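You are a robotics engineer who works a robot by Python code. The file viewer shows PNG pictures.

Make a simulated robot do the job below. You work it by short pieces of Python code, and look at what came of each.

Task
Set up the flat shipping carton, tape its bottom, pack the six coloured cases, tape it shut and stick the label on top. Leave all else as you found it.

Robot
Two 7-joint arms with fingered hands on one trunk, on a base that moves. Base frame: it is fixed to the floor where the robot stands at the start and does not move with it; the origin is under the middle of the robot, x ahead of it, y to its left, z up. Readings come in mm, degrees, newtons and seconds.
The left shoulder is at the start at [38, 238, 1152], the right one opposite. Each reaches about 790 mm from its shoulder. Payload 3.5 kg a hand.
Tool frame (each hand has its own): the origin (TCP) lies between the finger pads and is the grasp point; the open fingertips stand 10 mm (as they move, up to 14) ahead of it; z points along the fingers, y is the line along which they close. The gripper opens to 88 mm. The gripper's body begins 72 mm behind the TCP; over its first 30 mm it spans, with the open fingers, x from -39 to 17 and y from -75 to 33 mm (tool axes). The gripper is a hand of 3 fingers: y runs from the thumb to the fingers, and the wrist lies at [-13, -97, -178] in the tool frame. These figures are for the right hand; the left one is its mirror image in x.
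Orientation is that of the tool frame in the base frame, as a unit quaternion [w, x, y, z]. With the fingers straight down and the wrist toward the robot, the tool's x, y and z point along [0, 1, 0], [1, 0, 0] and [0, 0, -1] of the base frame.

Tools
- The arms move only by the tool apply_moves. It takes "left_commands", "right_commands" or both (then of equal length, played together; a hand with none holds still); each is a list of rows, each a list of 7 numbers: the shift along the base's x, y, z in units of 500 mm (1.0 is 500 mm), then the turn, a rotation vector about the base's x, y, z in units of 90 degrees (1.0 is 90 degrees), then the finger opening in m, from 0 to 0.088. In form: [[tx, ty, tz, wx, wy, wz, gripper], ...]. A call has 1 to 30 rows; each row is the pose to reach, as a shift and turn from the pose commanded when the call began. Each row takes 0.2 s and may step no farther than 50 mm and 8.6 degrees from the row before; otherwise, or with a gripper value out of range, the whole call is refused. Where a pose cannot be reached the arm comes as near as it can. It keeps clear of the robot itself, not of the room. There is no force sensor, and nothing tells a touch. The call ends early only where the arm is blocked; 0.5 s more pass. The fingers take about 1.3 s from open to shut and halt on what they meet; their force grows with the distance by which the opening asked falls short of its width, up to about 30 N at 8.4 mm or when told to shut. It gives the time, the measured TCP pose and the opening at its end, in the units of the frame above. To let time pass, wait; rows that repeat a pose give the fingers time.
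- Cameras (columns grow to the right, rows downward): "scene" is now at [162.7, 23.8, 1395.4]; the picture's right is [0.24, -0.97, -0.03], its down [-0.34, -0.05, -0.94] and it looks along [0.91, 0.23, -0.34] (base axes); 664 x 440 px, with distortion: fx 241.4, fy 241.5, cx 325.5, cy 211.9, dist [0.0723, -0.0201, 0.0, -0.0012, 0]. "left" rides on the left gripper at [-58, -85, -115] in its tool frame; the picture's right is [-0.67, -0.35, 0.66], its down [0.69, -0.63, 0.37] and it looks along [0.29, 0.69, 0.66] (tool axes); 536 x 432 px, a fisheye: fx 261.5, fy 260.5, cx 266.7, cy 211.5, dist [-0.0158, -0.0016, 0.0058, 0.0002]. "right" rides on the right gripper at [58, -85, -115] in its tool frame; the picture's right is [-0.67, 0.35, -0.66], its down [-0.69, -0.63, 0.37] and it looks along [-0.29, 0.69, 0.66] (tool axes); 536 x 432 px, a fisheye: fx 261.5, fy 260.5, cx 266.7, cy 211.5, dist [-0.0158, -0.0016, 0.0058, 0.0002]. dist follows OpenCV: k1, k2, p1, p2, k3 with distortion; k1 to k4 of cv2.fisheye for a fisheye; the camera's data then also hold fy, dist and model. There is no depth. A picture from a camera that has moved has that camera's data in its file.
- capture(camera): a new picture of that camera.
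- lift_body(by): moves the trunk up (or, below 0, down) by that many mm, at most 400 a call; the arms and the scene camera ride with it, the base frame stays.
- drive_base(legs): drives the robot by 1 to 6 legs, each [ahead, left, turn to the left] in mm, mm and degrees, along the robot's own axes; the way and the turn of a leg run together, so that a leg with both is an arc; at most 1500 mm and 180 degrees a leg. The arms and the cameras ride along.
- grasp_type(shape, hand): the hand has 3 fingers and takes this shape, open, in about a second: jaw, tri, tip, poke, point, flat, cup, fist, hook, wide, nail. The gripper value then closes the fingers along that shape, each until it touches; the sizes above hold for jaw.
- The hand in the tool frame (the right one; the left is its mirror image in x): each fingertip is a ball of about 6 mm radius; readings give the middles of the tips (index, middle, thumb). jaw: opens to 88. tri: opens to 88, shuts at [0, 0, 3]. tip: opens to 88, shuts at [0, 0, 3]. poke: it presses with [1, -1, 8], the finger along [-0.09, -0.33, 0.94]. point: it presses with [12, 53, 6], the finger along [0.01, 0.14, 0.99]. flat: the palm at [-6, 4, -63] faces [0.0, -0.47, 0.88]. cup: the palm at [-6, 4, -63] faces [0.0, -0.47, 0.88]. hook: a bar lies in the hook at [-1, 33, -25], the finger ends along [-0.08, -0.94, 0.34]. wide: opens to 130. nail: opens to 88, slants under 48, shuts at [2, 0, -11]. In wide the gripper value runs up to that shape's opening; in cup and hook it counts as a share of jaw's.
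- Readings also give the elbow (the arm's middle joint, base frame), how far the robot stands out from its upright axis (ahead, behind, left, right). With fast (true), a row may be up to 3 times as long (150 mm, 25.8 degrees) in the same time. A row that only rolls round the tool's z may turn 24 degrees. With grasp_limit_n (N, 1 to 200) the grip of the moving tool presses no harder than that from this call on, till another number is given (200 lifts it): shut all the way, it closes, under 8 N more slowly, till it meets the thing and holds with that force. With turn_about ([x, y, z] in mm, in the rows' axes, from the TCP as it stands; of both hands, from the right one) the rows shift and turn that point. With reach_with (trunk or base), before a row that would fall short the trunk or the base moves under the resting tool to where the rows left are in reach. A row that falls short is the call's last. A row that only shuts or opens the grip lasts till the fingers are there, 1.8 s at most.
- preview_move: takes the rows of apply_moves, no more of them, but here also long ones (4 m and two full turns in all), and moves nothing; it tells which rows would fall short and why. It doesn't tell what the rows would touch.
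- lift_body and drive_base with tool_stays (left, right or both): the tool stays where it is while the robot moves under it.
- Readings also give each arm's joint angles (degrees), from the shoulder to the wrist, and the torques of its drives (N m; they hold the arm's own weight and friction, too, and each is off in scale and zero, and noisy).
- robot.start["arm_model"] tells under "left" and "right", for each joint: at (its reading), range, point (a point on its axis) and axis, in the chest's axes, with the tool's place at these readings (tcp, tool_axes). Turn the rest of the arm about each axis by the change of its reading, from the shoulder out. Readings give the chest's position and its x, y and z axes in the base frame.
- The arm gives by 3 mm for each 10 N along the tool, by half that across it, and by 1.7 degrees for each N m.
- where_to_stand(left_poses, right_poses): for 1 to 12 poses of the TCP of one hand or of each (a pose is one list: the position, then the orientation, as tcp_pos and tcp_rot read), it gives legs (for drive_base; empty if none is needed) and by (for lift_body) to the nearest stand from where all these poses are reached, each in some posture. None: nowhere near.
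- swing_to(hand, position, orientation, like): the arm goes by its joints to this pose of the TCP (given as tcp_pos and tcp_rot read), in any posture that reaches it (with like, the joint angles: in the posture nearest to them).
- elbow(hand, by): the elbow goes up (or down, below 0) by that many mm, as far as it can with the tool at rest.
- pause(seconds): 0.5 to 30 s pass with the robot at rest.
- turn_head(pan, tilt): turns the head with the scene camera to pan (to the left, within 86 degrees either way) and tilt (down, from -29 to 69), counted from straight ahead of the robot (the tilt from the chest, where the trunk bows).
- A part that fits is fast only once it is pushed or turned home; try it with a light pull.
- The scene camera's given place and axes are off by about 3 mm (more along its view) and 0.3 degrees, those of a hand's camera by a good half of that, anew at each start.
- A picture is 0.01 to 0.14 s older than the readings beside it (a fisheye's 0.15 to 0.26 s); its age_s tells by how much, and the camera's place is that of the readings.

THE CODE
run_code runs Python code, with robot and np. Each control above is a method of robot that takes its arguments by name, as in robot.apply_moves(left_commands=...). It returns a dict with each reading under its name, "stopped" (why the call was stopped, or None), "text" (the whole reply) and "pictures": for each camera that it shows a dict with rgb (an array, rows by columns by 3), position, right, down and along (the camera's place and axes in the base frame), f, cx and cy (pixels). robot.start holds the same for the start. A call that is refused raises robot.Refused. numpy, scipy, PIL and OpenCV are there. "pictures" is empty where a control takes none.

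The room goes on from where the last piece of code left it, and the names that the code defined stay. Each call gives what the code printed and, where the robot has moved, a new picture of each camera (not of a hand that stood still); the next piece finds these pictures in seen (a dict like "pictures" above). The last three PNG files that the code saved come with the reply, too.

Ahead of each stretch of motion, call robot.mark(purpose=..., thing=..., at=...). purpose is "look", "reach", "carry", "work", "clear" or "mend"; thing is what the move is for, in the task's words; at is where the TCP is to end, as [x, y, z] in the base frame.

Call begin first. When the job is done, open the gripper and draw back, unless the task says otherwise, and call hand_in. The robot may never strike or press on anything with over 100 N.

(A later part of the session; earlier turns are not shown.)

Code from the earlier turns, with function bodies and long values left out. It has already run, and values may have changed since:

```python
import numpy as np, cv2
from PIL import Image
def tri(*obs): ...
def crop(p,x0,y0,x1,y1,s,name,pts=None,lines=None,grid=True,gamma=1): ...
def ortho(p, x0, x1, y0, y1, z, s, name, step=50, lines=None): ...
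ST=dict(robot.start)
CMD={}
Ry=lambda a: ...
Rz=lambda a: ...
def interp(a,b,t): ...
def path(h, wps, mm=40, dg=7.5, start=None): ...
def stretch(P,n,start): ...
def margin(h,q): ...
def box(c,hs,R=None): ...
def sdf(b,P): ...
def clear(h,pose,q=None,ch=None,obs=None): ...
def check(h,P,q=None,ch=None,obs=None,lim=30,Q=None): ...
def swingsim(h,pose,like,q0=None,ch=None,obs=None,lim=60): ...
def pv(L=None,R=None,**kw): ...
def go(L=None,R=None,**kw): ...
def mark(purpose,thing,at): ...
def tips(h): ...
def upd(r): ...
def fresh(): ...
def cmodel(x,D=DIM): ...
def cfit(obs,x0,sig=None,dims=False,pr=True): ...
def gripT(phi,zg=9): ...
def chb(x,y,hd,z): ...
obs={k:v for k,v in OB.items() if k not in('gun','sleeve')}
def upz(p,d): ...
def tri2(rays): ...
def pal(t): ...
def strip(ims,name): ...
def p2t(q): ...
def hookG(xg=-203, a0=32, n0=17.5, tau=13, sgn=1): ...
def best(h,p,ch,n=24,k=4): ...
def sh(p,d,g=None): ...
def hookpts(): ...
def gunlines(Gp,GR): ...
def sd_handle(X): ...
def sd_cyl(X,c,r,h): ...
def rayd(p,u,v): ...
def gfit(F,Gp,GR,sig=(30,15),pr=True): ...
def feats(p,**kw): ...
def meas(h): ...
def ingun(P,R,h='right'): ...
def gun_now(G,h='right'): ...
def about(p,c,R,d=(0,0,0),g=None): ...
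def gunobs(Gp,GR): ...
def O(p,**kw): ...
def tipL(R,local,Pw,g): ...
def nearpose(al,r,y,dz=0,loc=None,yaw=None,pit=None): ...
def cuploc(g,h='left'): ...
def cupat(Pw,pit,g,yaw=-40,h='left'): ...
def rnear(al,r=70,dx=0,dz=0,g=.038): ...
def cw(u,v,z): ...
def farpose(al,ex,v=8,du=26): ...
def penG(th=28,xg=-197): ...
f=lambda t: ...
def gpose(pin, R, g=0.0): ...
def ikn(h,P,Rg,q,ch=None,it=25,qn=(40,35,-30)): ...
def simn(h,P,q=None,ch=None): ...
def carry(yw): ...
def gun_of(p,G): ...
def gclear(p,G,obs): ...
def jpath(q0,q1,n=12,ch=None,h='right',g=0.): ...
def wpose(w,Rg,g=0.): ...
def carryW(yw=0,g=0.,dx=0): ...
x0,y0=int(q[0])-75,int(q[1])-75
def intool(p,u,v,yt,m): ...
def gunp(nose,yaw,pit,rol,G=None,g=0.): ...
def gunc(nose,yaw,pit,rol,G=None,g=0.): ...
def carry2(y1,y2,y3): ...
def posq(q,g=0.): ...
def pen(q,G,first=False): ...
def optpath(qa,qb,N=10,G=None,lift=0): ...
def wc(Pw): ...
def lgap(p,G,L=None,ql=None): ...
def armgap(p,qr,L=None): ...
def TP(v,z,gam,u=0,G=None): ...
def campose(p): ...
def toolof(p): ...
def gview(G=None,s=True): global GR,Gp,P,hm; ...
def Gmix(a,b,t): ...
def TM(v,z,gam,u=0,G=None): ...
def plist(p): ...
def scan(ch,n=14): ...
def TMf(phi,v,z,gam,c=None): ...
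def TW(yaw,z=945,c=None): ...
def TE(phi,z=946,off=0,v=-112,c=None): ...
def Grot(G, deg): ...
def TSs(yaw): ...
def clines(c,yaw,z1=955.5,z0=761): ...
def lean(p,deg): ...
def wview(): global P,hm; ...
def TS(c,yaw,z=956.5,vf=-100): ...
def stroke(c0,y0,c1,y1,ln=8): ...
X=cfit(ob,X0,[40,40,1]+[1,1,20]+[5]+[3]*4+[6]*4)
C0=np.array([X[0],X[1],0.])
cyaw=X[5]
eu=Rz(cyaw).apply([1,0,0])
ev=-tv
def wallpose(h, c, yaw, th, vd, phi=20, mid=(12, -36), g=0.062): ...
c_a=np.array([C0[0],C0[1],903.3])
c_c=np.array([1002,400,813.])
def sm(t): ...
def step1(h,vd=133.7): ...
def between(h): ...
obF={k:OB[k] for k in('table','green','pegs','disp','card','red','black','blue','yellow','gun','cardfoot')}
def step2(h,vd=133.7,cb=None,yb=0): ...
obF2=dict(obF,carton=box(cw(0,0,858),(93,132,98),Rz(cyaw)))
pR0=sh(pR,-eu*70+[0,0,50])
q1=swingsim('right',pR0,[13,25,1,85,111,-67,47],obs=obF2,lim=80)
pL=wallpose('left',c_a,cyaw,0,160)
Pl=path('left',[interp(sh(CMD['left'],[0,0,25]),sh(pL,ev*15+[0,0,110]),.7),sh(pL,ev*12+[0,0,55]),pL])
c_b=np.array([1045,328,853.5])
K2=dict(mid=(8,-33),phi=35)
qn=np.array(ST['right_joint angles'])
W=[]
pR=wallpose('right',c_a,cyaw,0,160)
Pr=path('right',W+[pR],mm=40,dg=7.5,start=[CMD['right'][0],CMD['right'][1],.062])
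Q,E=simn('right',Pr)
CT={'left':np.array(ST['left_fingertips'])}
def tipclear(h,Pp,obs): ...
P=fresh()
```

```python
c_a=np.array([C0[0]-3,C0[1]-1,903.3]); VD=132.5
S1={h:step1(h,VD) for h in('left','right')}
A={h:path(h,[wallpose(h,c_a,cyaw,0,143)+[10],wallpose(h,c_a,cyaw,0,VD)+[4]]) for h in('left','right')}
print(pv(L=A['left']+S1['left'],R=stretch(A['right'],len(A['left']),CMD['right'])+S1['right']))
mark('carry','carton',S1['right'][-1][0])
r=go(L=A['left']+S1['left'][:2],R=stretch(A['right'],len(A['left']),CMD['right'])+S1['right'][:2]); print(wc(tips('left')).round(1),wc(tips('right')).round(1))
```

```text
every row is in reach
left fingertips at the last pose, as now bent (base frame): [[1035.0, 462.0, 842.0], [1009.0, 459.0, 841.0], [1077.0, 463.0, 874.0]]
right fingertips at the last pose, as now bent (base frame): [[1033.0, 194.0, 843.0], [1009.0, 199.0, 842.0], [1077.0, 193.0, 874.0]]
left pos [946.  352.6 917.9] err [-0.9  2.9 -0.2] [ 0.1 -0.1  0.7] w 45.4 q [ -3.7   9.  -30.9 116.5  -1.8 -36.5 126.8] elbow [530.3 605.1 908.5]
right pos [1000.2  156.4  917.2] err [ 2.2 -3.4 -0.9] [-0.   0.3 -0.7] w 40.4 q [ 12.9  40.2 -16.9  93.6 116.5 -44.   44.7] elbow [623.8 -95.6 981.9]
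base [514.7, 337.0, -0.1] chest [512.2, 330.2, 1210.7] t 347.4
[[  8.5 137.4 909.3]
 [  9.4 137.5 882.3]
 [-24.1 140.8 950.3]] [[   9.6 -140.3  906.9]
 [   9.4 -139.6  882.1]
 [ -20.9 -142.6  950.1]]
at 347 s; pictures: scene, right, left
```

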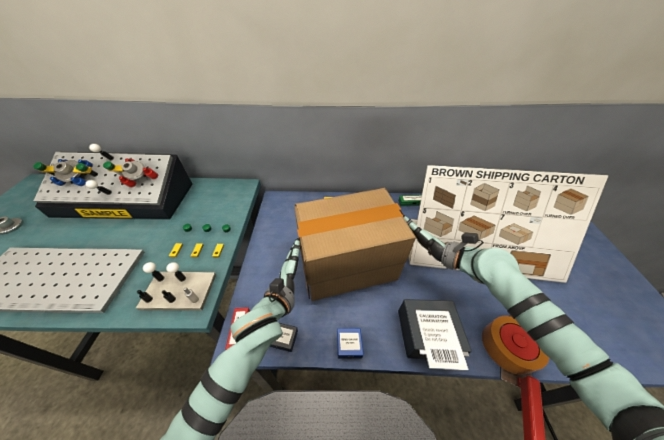

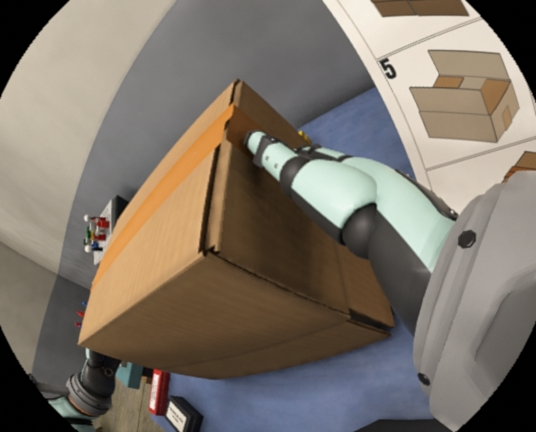

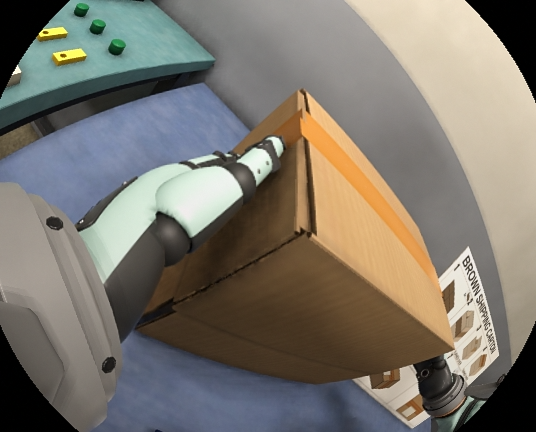

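```python
r=go(L=S1['left'][2:-3],R=S1['right'][2:-3]); print(tips('left').round(1),tips('right').round(1))
P=fresh()
def cl2(c,yaw,th):
    X_=X.copy(); X_[:3]=c; X_[3:6]=np.degrees((Rz(yaw)*Ry(th)).as_rotvec()); return cmodel(X_)[1]
crop(P['scene'],250,170,440,330,6,'/tmp/a.png',gamma=.7,lines=cl2(c_b+[0,0,15.5],0,90))
```

```text
left pos [1045.8  432.3  926.4] err [ 2.   6.  -1.8] [1.3 0.4 0.3] w 48.0 q [  50.3   26.   -20.9   63.   123.6 -124.5  167.9] elbow [ 798.5  655.6 1045.3]
right pos [1044.2  226.2  927.4] err [ 0.4 -3.5 -0.8] [-1.2  0.3  0.4] w 43.7 q [ 63.8  42.2 -60.8  63.2 143.8 -94.5 148.8] elbow [ 821.5  -39.7 1120. ]
base [514.7, 337.0, -0.1] chest [515.0, 331.3, 1211.6] t 350.9
[[1036.5  470.   855.9]
 [1010.8  468.   856.3]
 [1078.9  469.8  887.7]] [[1034.1  189.8  857.7]
 [1008.9  191.3  856.4]
 [1080.7  188.3  890.2]]
at 351 s; pictures: scene, right, left, a.png
```

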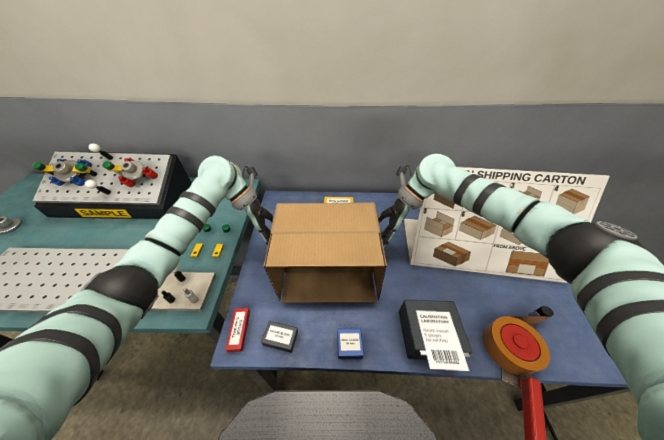

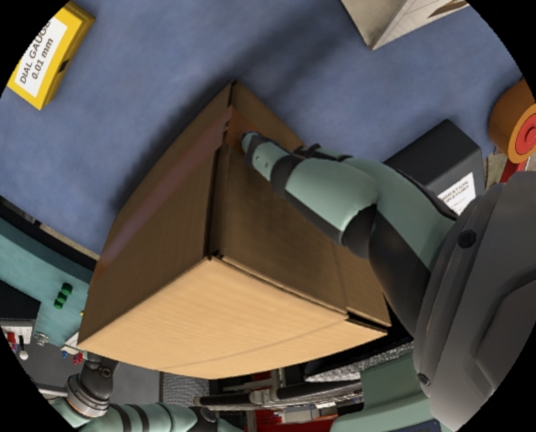

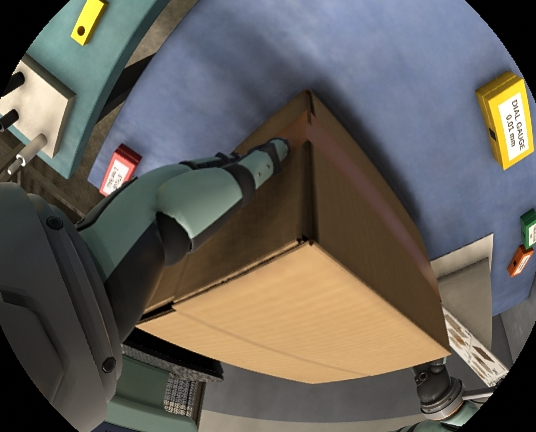

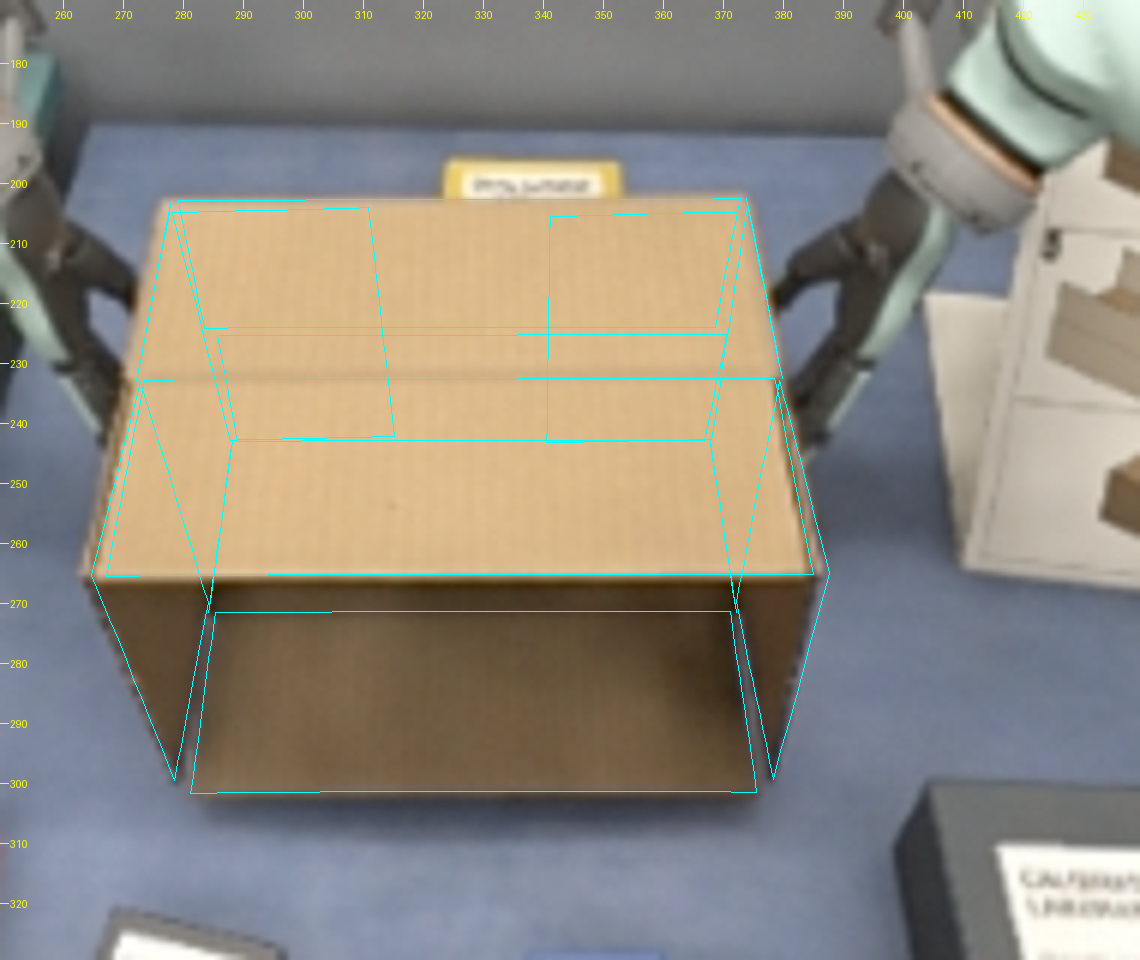

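```python
c_b2=c_b+[0,1.5,0]
def regrip(h):
    a=wallpose(h,c_b,0,90,150); b=wallpose(h,c_b2,0,0,150,**K2)
    # turn about the fingertips, 18 mm off the wall
    out=[wallpose(h,c_b,0,90,141),a]
    for t in np.linspace(0,1,11)[1:]:
        ph=110+(35-110)*t; m=np.array([-36,-12.])*(1-t)+np.array([8,-33.])*t; out.append(wallpose(h,c_b2,0,0,151,phi=ph,mid=m))
    return out+[wallpose(h,c_b2,0,0,v,**K2) for v in(142,137,VD)]
RG={h:regrip(h) for h in('left','right')}; S2={h:step2(h,VD,c_b2) for h in('left','right')}
print(np.round(RG['left'][1][0]),np.round(RG['left'][2][0]))
print(pv(L=S1['left'][-3:]+RG['left']+S2['left'],R=S1['right'][-3:]+RG['right']+S2['right']))
r=go(L=S1['left'][-3:]+RG['left'],R=S1['right'][-3:]+RG['right']); print(tips('left').round(1),tips('right').round(1))
P=fresh(); crop(P['scene'],250,170,440,330,6,'/tmp/a.png',gamma=.7,lines=cl2(c_b2,0,90))
print(pv(L=S2['left'],R=S2['right']))
```

```text
[1044.  444.  913.] [1039.  446.  915.]
every row is in reach
left fingertips at the last pose, as now bent (base frame): [[994.0, 534.0, 798.0], [969.0, 531.0, 804.0], [1043.0, 535.0, 818.0]]
right fingertips at the last pose, as now bent (base frame): [[993.0, 267.0, 799.0], [968.0, 269.0, 805.0], [1045.0, 265.0, 819.0]]
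left pos [992.8 431.9 872.6] err [-0.5  4.1  0. ] [ 0.  -0.   0.7] w 50.7 q [  5.9  13.   -8.3 102.6  65.1 -56.5  87.1] elbow [588.9 635.1 915.6]
right pos [992.6 228.4 872.4] err [-0.7 -2.8 -0.2] [-0.5  0.  -0.5] w 45.2 q [ 18.9  44.1 -40.5 103.8  46.3 -25.5 122.2] elbow [651.9 -99.7 994.3]
base [514.7, 337.0, -0.1] chest [512.7, 330.9, 1211.5] t 355.2
[[1059.1  468.8  845.9]
 [1053.2  466.6  820.2]
 [1039.8  471.   893.7]] [[1059.   191.3  845.8]
 [1054.1  190.2  819.8]
 [1039.6  189.9  894.7]]
every row is in reach
left fingertips at the last pose, as now bent (base frame): [[994.0, 533.0, 799.0], [969.0, 532.0, 805.0], [1043.0, 537.0, 818.0]]
right fingertips at the last pose, as now bent (base frame): [[992.0, 266.0, 799.0], [968.0, 265.0, 804.0], [1043.0, 264.0, 818.0]]
at 356 s; pictures: scene, right, left, a.png
```

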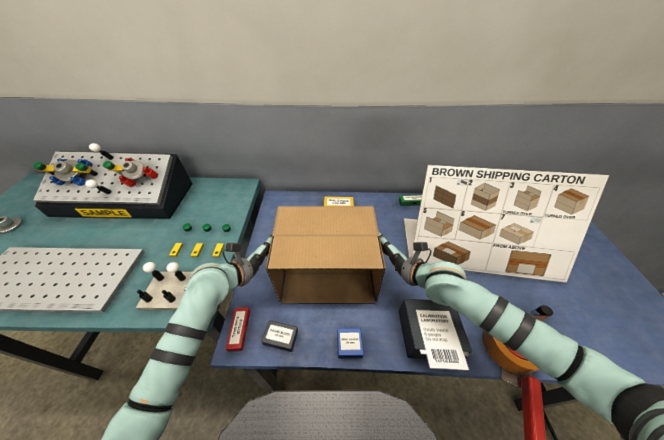

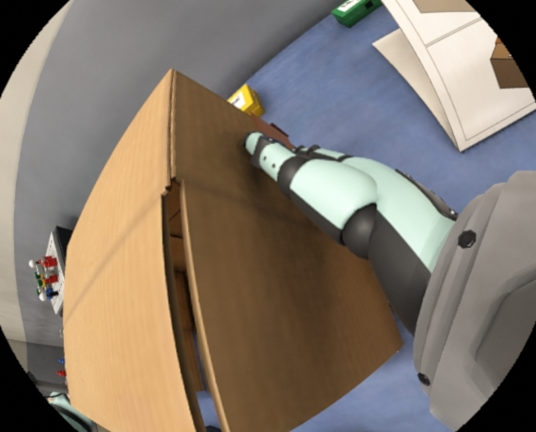

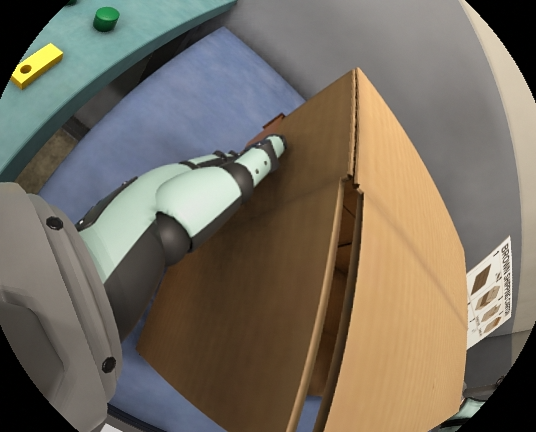

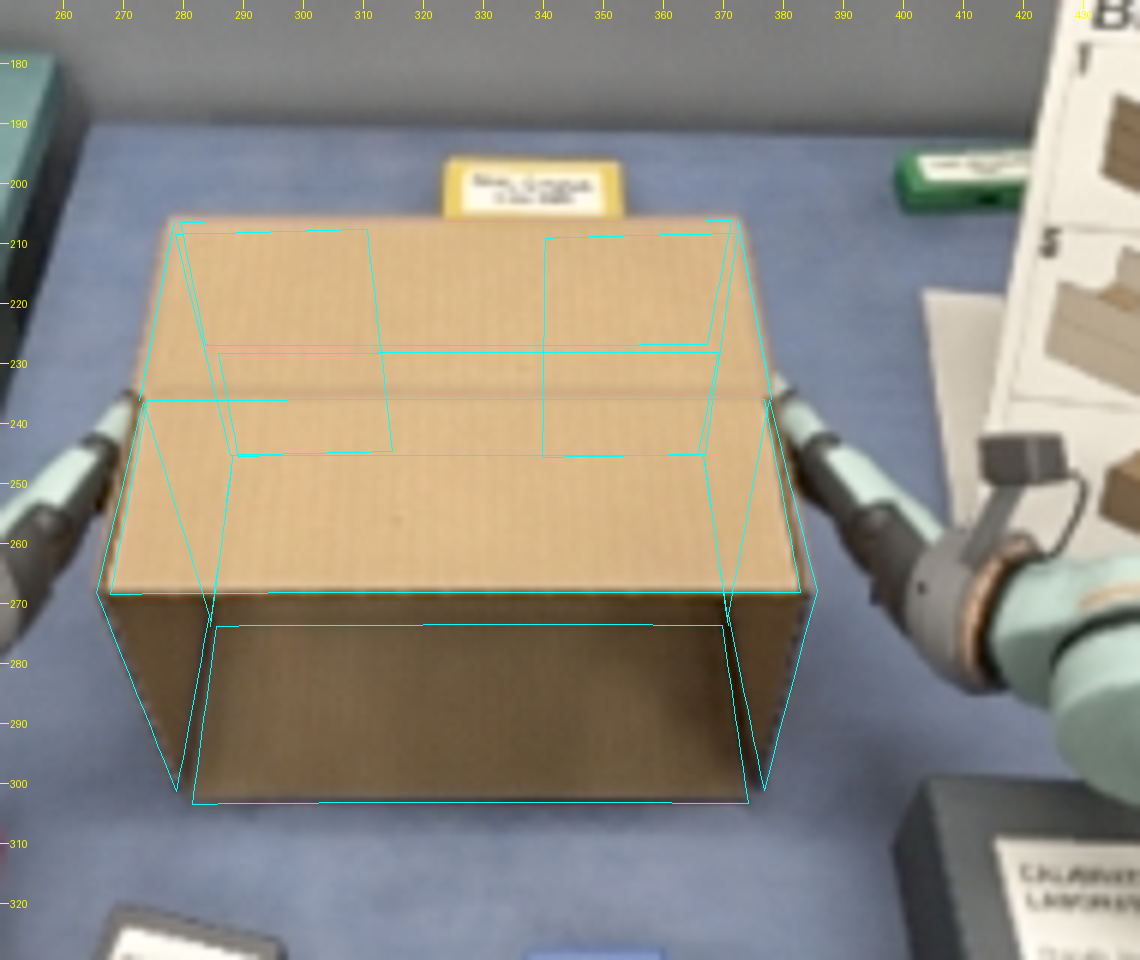

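```python
mark('carry','carton',S2['right'][-1][0])
r=go(L=S2['left'][:-1],R=S2['right'][:-1]); print(tips('left').round(1),tips('right').round(1))
P=fresh(); crop(P['scene'],220,170,410,330,6,'/tmp/a.png',gamma=.7,lines=cl2(c_c,0,180))
```

```text
left pos [1023.6  504.4  863.4] err [ 2.5  6.1 -3.3] [ 0.9 -0.   0. ] w 38.6 q [  53.9   29.6  -31.2   38.6  139.  -131.6  159.5] elbow [ 809.5  660.7 1062.6]
right pos [1021.7  298.7  864.2] err [ 0.6 -3.  -2.5] [-0.9  0.1  0.8] w 41.1 q [  63.6   23.3  -60.2   41.3  147.6 -104.9  154.2] elbow [ 837.2   50.8 1084.2]
base [514.7, 337.0, -0.1] chest [516.6, 332.3, 1210.6] t 359.9
[[ 996.6  540.2  798.9]
 [ 971.9  538.2  804.6]
 [1047.5  541.7  818.5]] [[ 995.4  262.3  799.7]
 [ 970.3  263.3  804.6]
 [1044.6  260.9  818.2]]
at 360 s; pictures: scene, right, left, a.png
```

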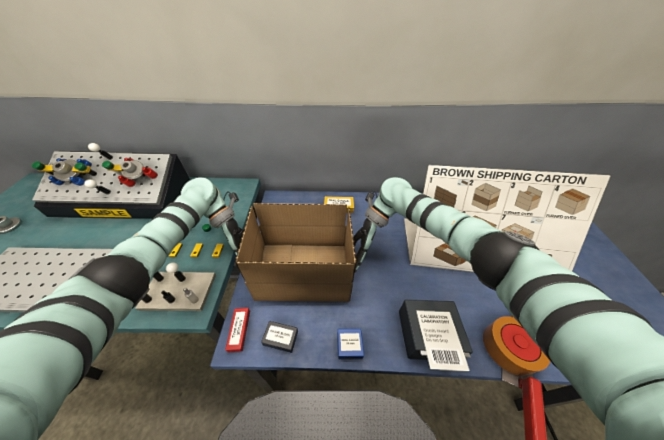

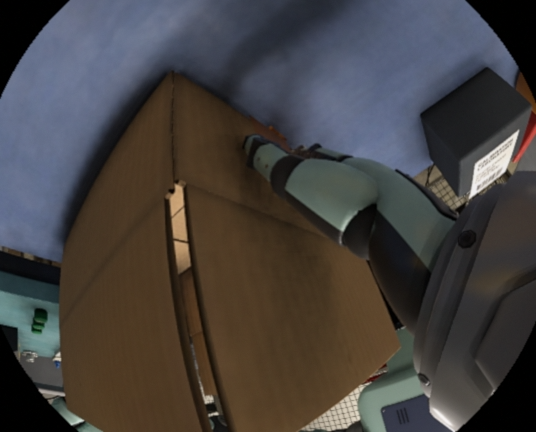

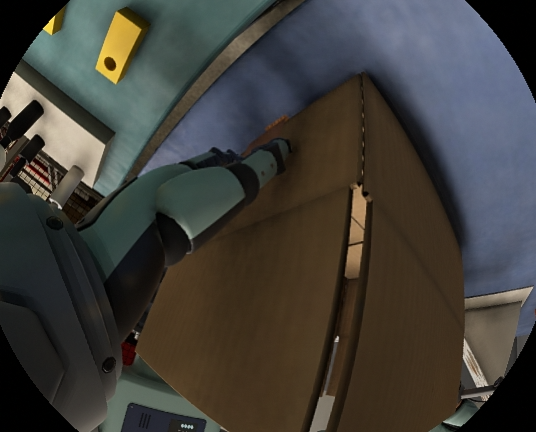

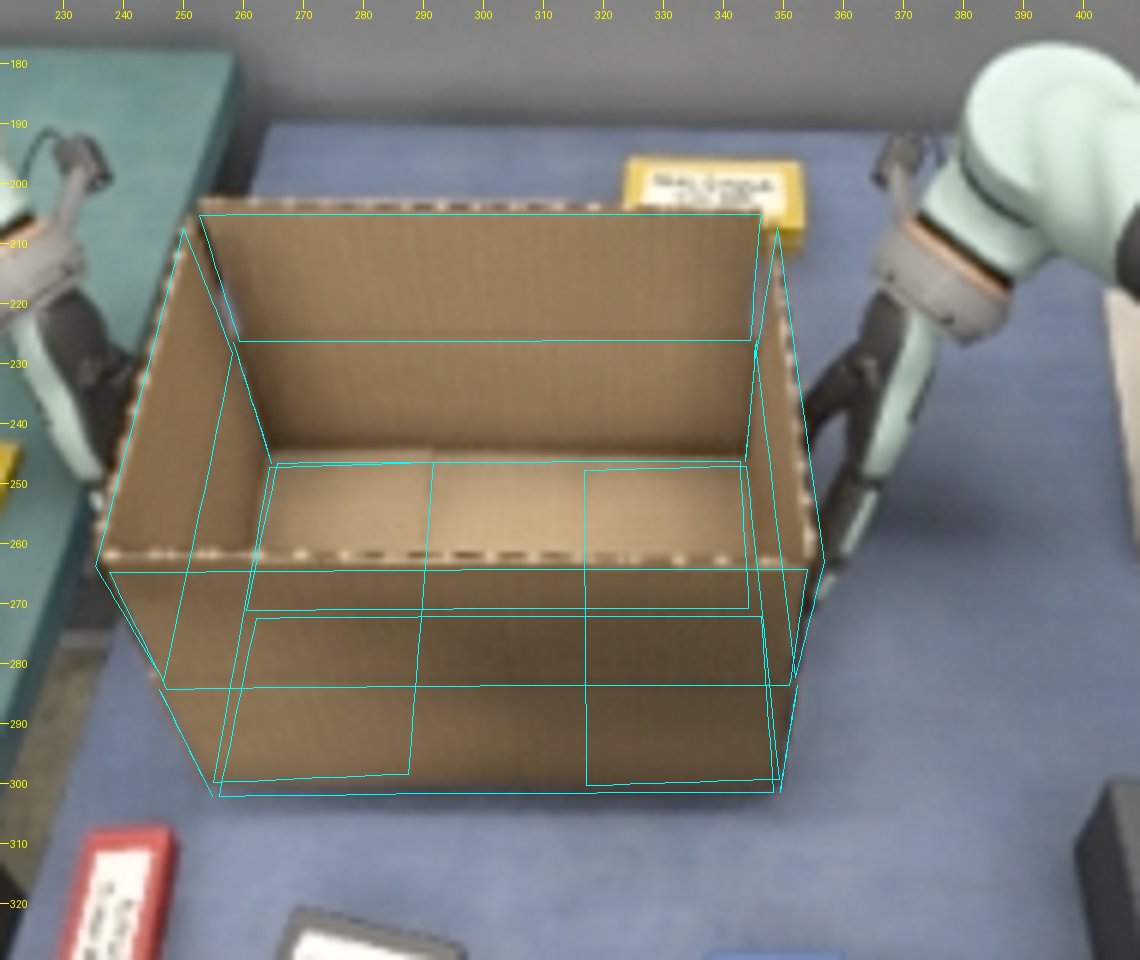

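```python
def rel(h):
    a=wallpose(h,c_c+[0,0,2],0,90,142,**K2); b=wallpose(h,c_c+[0,0,12],0,90,152,**K2); sg=1 if h=='left' else -1
    c=wallpose(h,c_c+[-15,0,100],0,78,160,**K2)
    return [a,b,c]
RL={h:path(h,[w+[s] for w,s in zip(rel(h),(6,10,30))]) for h in('left','right')}
mark('clear','carton',RL['right'][-1][0])
r=go(L=RL['left'],R=RL['right']); print(tips('left').round(),tips('right').round())
P=fresh()
crop(P['scene'],220,170,410,330,6,'/tmp/a.png',gamma=.7,lines=cl2(c_c,0,180))
ortho(P['scene'],770,900,230,590,787,3.5,'/tmp/b.png',20)
ortho(P['scene'],1220,1350,-70,360,791,3,'/tmp/c.png',20)
```

```text
left pos [995.3 525.  968.2] err [ 0.4 -0.8  0.6] [ 0.  -0.1  0.1] w 44.2 q [  47.3   51.2  -34.    77.9  146.4 -117.5  165.3] elbow [ 764.2  763.8 1093.9]
right pos [995.2 275.6 967.2] err [ 0.3  1.4 -0.4] [0.  0.2 0. ] w 41.4 q [ 61.3  44.6 -55.9  81.7 140.2 -92.  164.7] elbow [ 813.3  -55.7 1117.6]
base [514.7, 337.0, -0.1] chest [512.9, 330.7, 1209.8] t 362.0
[[ 983.  560.  899.]
 [ 958.  554.  901.]
 [1027.  562.  927.]] [[ 982.  241.  898.]
 [ 957.  242.  898.]
 [1027.  238.  926.]]
at 362 s; pictures: scene, right, left, a.png, b.png, c.png
```

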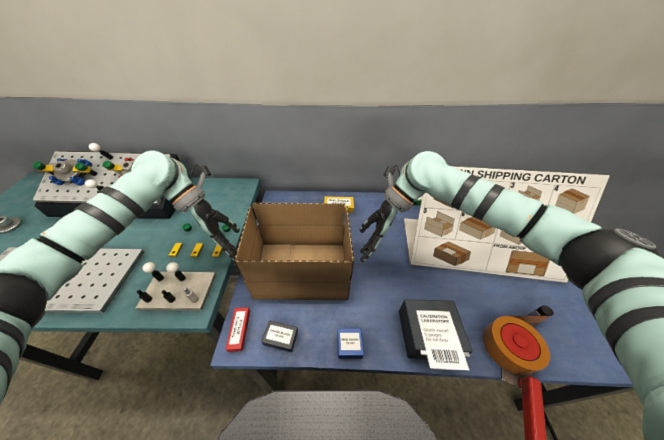

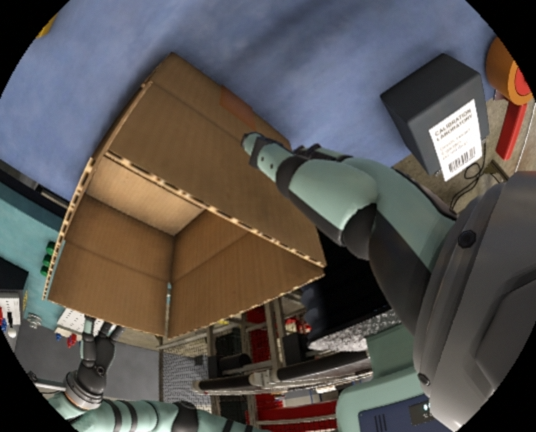

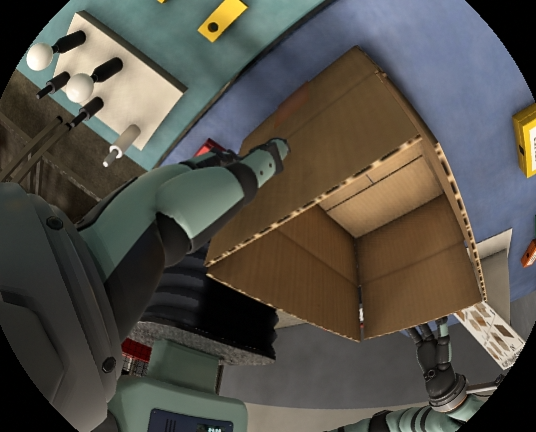

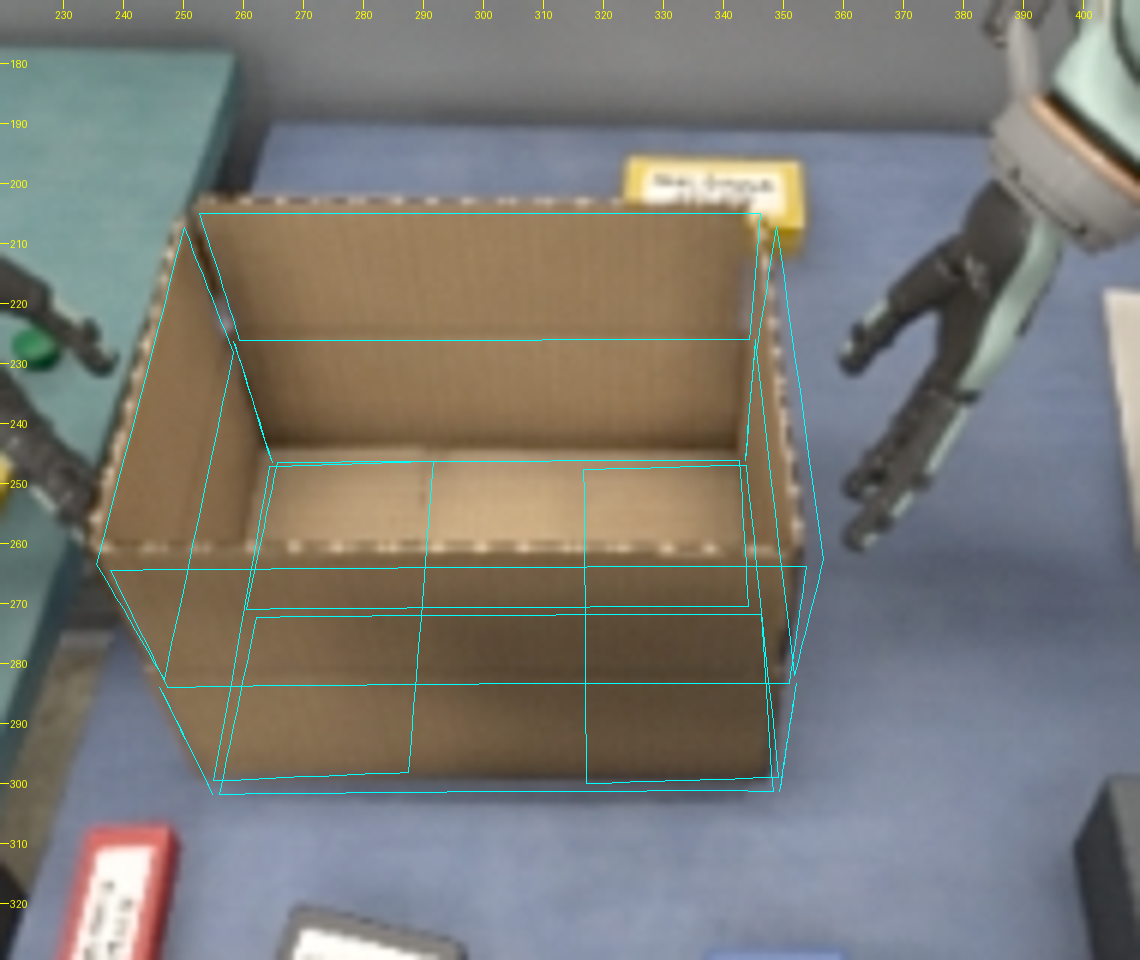

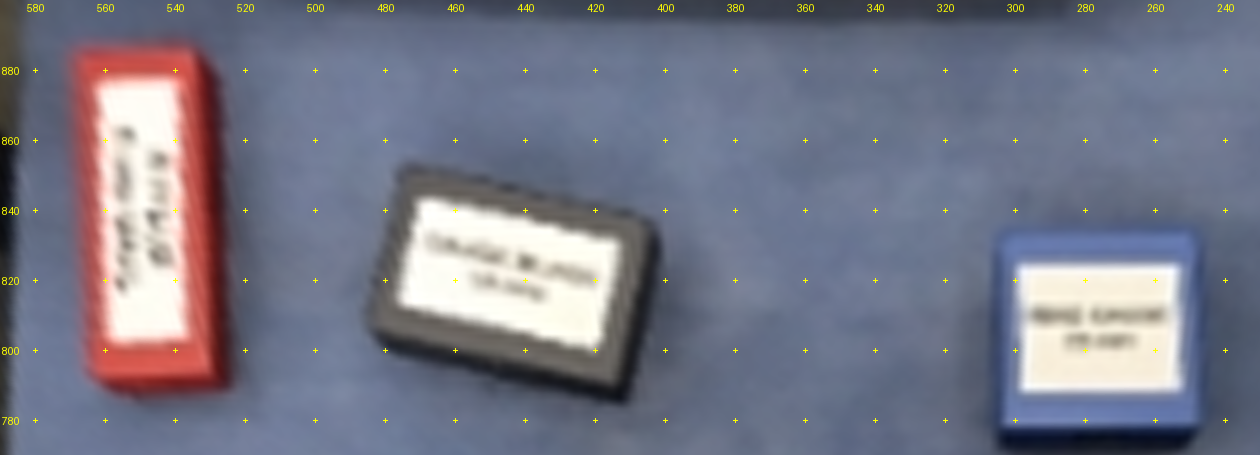

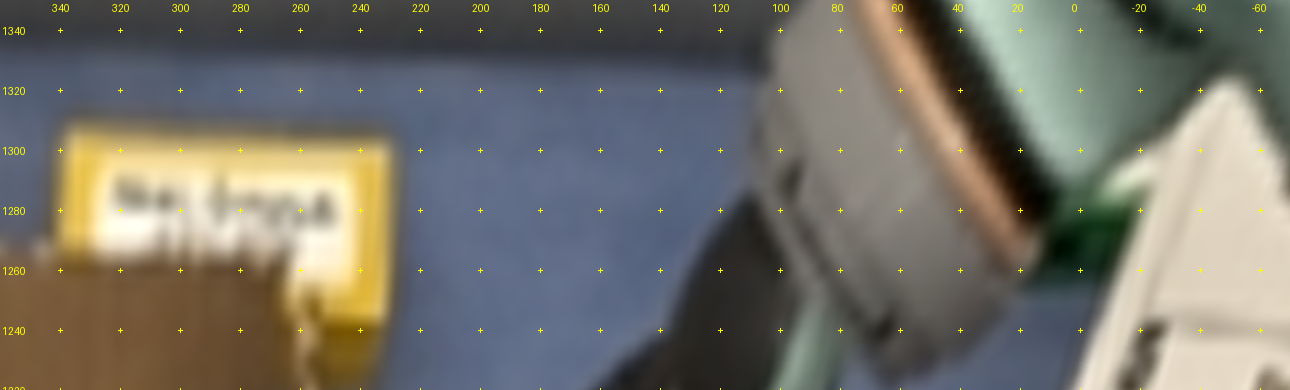

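```python
import inspect
P=fresh()
Image.fromarray(P['scene']['rgb']).resize((1328,880),Image.BICUBIC).save('a.png')
Image.fromarray(P['left']['rgb']).resize((1072,864),Image.BICUBIC).save('b.png')
Image.fromarray(P['right']['rgb']).resize((1072,864),Image.BICUBIC).save('c.png')
print(ST.keys())
print(ST['text'] if 'text' in ST else '')
```

```text
dict_keys(['stopped', 'text', 'clock', 'left_tcp_pos', 'left_tcp_rot', 'left_width', 'left_shape', 'left_fingertips', 'left_joint angles', 'left_joint torques', 'left_elbow', 'right_tcp_pos', 'right_tcp_rot', 'right_width', 'right_shape', 'right_fingertips', 'right_joint angles', 'right_joint torques', 'right_elbow', 'trunk travel left (down, up)', 'robot x, y, heading', 'stands out', 'chest position', 'chest axes', 'head pan, tilt', 'pictures', 'arm_model', 'right hand out of reach, approached as far as the arm can', "right joints allow a turn about the tool's z of", "left joints allow a turn about the tool's z of", 'stopped in row 14 (right hand)'])
clock: 0.0
left_tcp_pos: [423.8, 333.3, 892.4]
left_tcp_rot: [0.0, 0.707, 0.707, -0.001]
left_width: 88.2
left_shape: jaw
left_fingertips: [[-5.4, 48.7, 2.1], [9.4, 51.2, 3.0], [-1.1, -50.5, 1.2]]
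left_joint angles: [-47.7, 131.8, 25.8, 126.6, 43.0, -36.4, 109.8]
left_joint torques: [6.75, 2.27, 3.53, -1.12, -0.2, -0.09, 0.05]
left_elbow: [177.3, 475.3, 1283.3]
right_tcp_pos: [404.3, -13.7, 985.5]
right_tcp_rot: [0.0, 0.706, 0.708, 0.0]
right_width: 87.5
right_shape: jaw
right_fingertips: [[5.3, 49.3, 1.9], [-8.6, 50.6, 3.0], [-0.2, -49.2, 0.7]]
right_joint angles: [118.9, 41.1, -97.6, 128.3, -142.3, 92.0, -89.0]
right_joint torques: [13.58, 2.85, 4.78, -0.75, -0.19, -0.01, 0.05]
right_elbow: [342.5, -283.9, 1292.9]
trunk travel left (down, up): [-225.0, 230.0]
robot x, y, heading: [0.1, -3.0, -0.0]
stands out: [489.0, 252.0, 553.0, 354.0]
chest position: [14.9, 1.7, 1147.5]
chest axes: [[0.9898, -0.0002, -0.1425], [0.0, 1.0, -0.0012], [0.1425, 0.0011, 0.9898]]
head pan, tilt: [13.8, 12.0]
at 362 s; pictures: a.png, b.png, c.png
```

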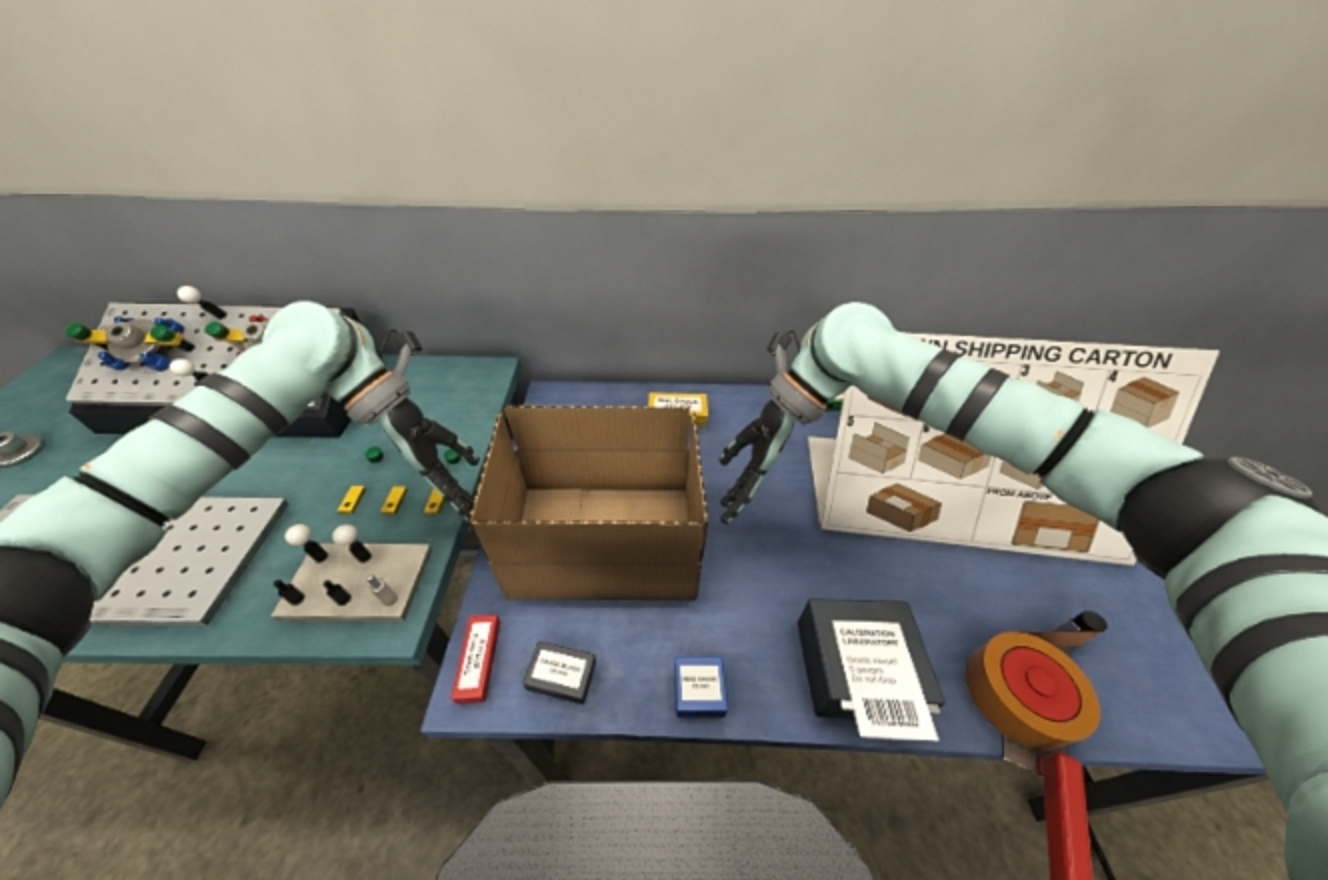

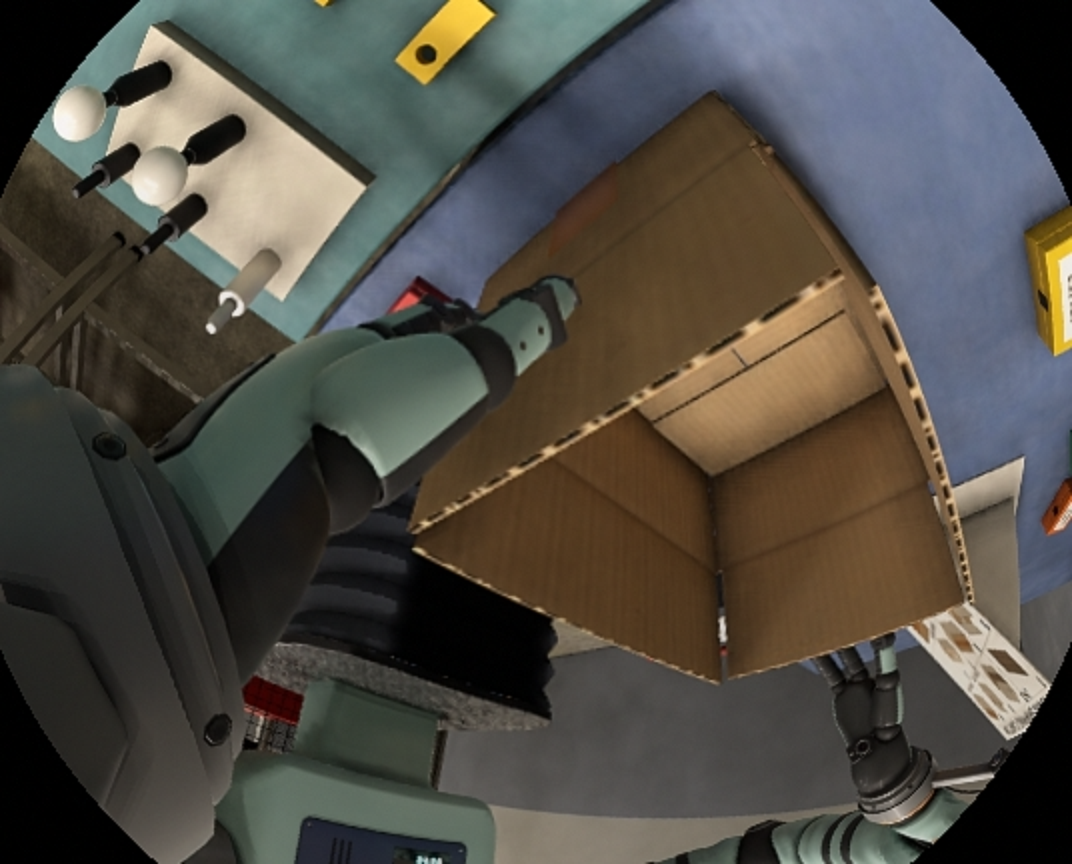

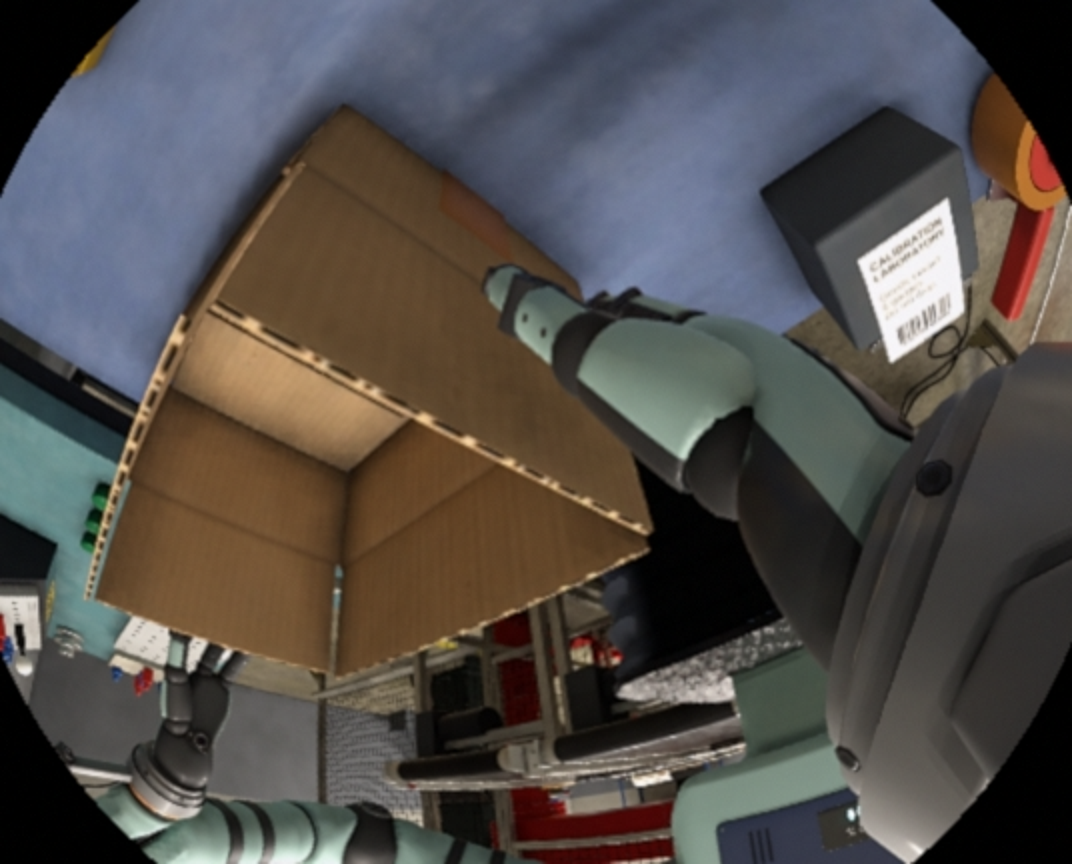

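```python
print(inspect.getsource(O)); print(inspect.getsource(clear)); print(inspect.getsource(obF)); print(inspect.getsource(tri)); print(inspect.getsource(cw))
h2=lambda u,v:(u/2-.25,v/2-.25)
obs=O(P['scene'],Nul=h2(474,521),Nur=h2(705,524),Ful=h2(507,406),Fur=h2(694,409),Ndlw=h2(504,598),Ndrw=h2(698,600))+O(P['left'],Lun=h2(413,528),Luf=h2(838,272),Ldfw=h2(714,92),Nur=h2(719,682),Nul=h2(417,550))+O(P['right'],Run=h2(650,533),Ruf=h2(213,310),Rdfw=h2(345,105),Nur=h2(648,548),Nul=h2(340,672))
x0=np.r_[1008,403,813,0,0,0,2, 0,0,0,0, 90,90,90,90]
X=cfit(obs,x0,sig=[100,100,3,1,1,30,15]+[3]*4+[.3]*4)
Pm,Ls=cmodel(X)
crop(P['scene'],200,180,400,380,5,'a.png',lines=Ls)
crop(P['left'],150,20,536,400,3,'b.png',lines=Ls)
```

```text
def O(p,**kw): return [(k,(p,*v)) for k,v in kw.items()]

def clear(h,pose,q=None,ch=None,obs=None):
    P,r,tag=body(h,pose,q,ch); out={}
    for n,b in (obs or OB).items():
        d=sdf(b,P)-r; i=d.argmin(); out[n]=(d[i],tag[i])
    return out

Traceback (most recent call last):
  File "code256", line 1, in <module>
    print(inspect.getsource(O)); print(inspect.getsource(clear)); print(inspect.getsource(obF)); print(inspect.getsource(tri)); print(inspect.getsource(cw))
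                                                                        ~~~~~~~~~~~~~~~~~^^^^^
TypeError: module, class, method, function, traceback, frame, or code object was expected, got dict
at 362 s; pictures: none, as the robot has not moved
```

```python
h2=lambda u,v:(u/2-.25,v/2-.25)
obs=O(P['scene'],Nul=h2(474,521),Nur=h2(705,524),Ful=h2(507,406),Fur=h2(694,409),Ndlw=h2(504,598),Ndrw=h2(698,600))+O(P['left'],Lun=h2(413,528),Luf=h2(838,272),Ldfw=h2(714,92),Nur=h2(719,682),Nul=h2(417,550))+O(P['right'],Run=h2(650,533),Ruf=h2(213,310),Rdfw=h2(345,105),Nur=h2(648,548),Nul=h2(340,672))
x0=np.r_[1008,403,813,0,0,0,2, 0,0,0,0, 90,90,90,90]
X=cfit(obs,x0,sig=[100,100,3,1,1,30,15]+[3]*4+[.3]*4)
Pm,Ls=cmodel(X)
crop(P['scene'],200,180,400,380,5,'a.png',lines=Ls)
crop(P['left'],150,20,536,400,3,'b.png',lines=Ls)
```

```text
pos [1006.7  402.7  814.5] rot [ 0.1 -0.2 -1.1] skew 2.3 flaps [ 0.9  0.2 -3.5 -0.4 90.  90.  90.  90. ]
res {'Nuls': 0.9, 'Nurs': 0.9, 'Fuls': 0.4, 'Furs': 1.2, 'Ndlws': 2.0, 'Ndrws': 0.9, 'Lunl': 1.5, 'Lufl': 0.8, 'Ldfwl': 3.1, 'Nurl': 0.7, 'Null': 3.6, 'Runr': 1.6, 'Rufr': 1.2, 'Rdfwr': 1.6, 'Nurr': 2.1, 'Nulr': 4.2}
at 362 s; pictures: a.png, b.png
```

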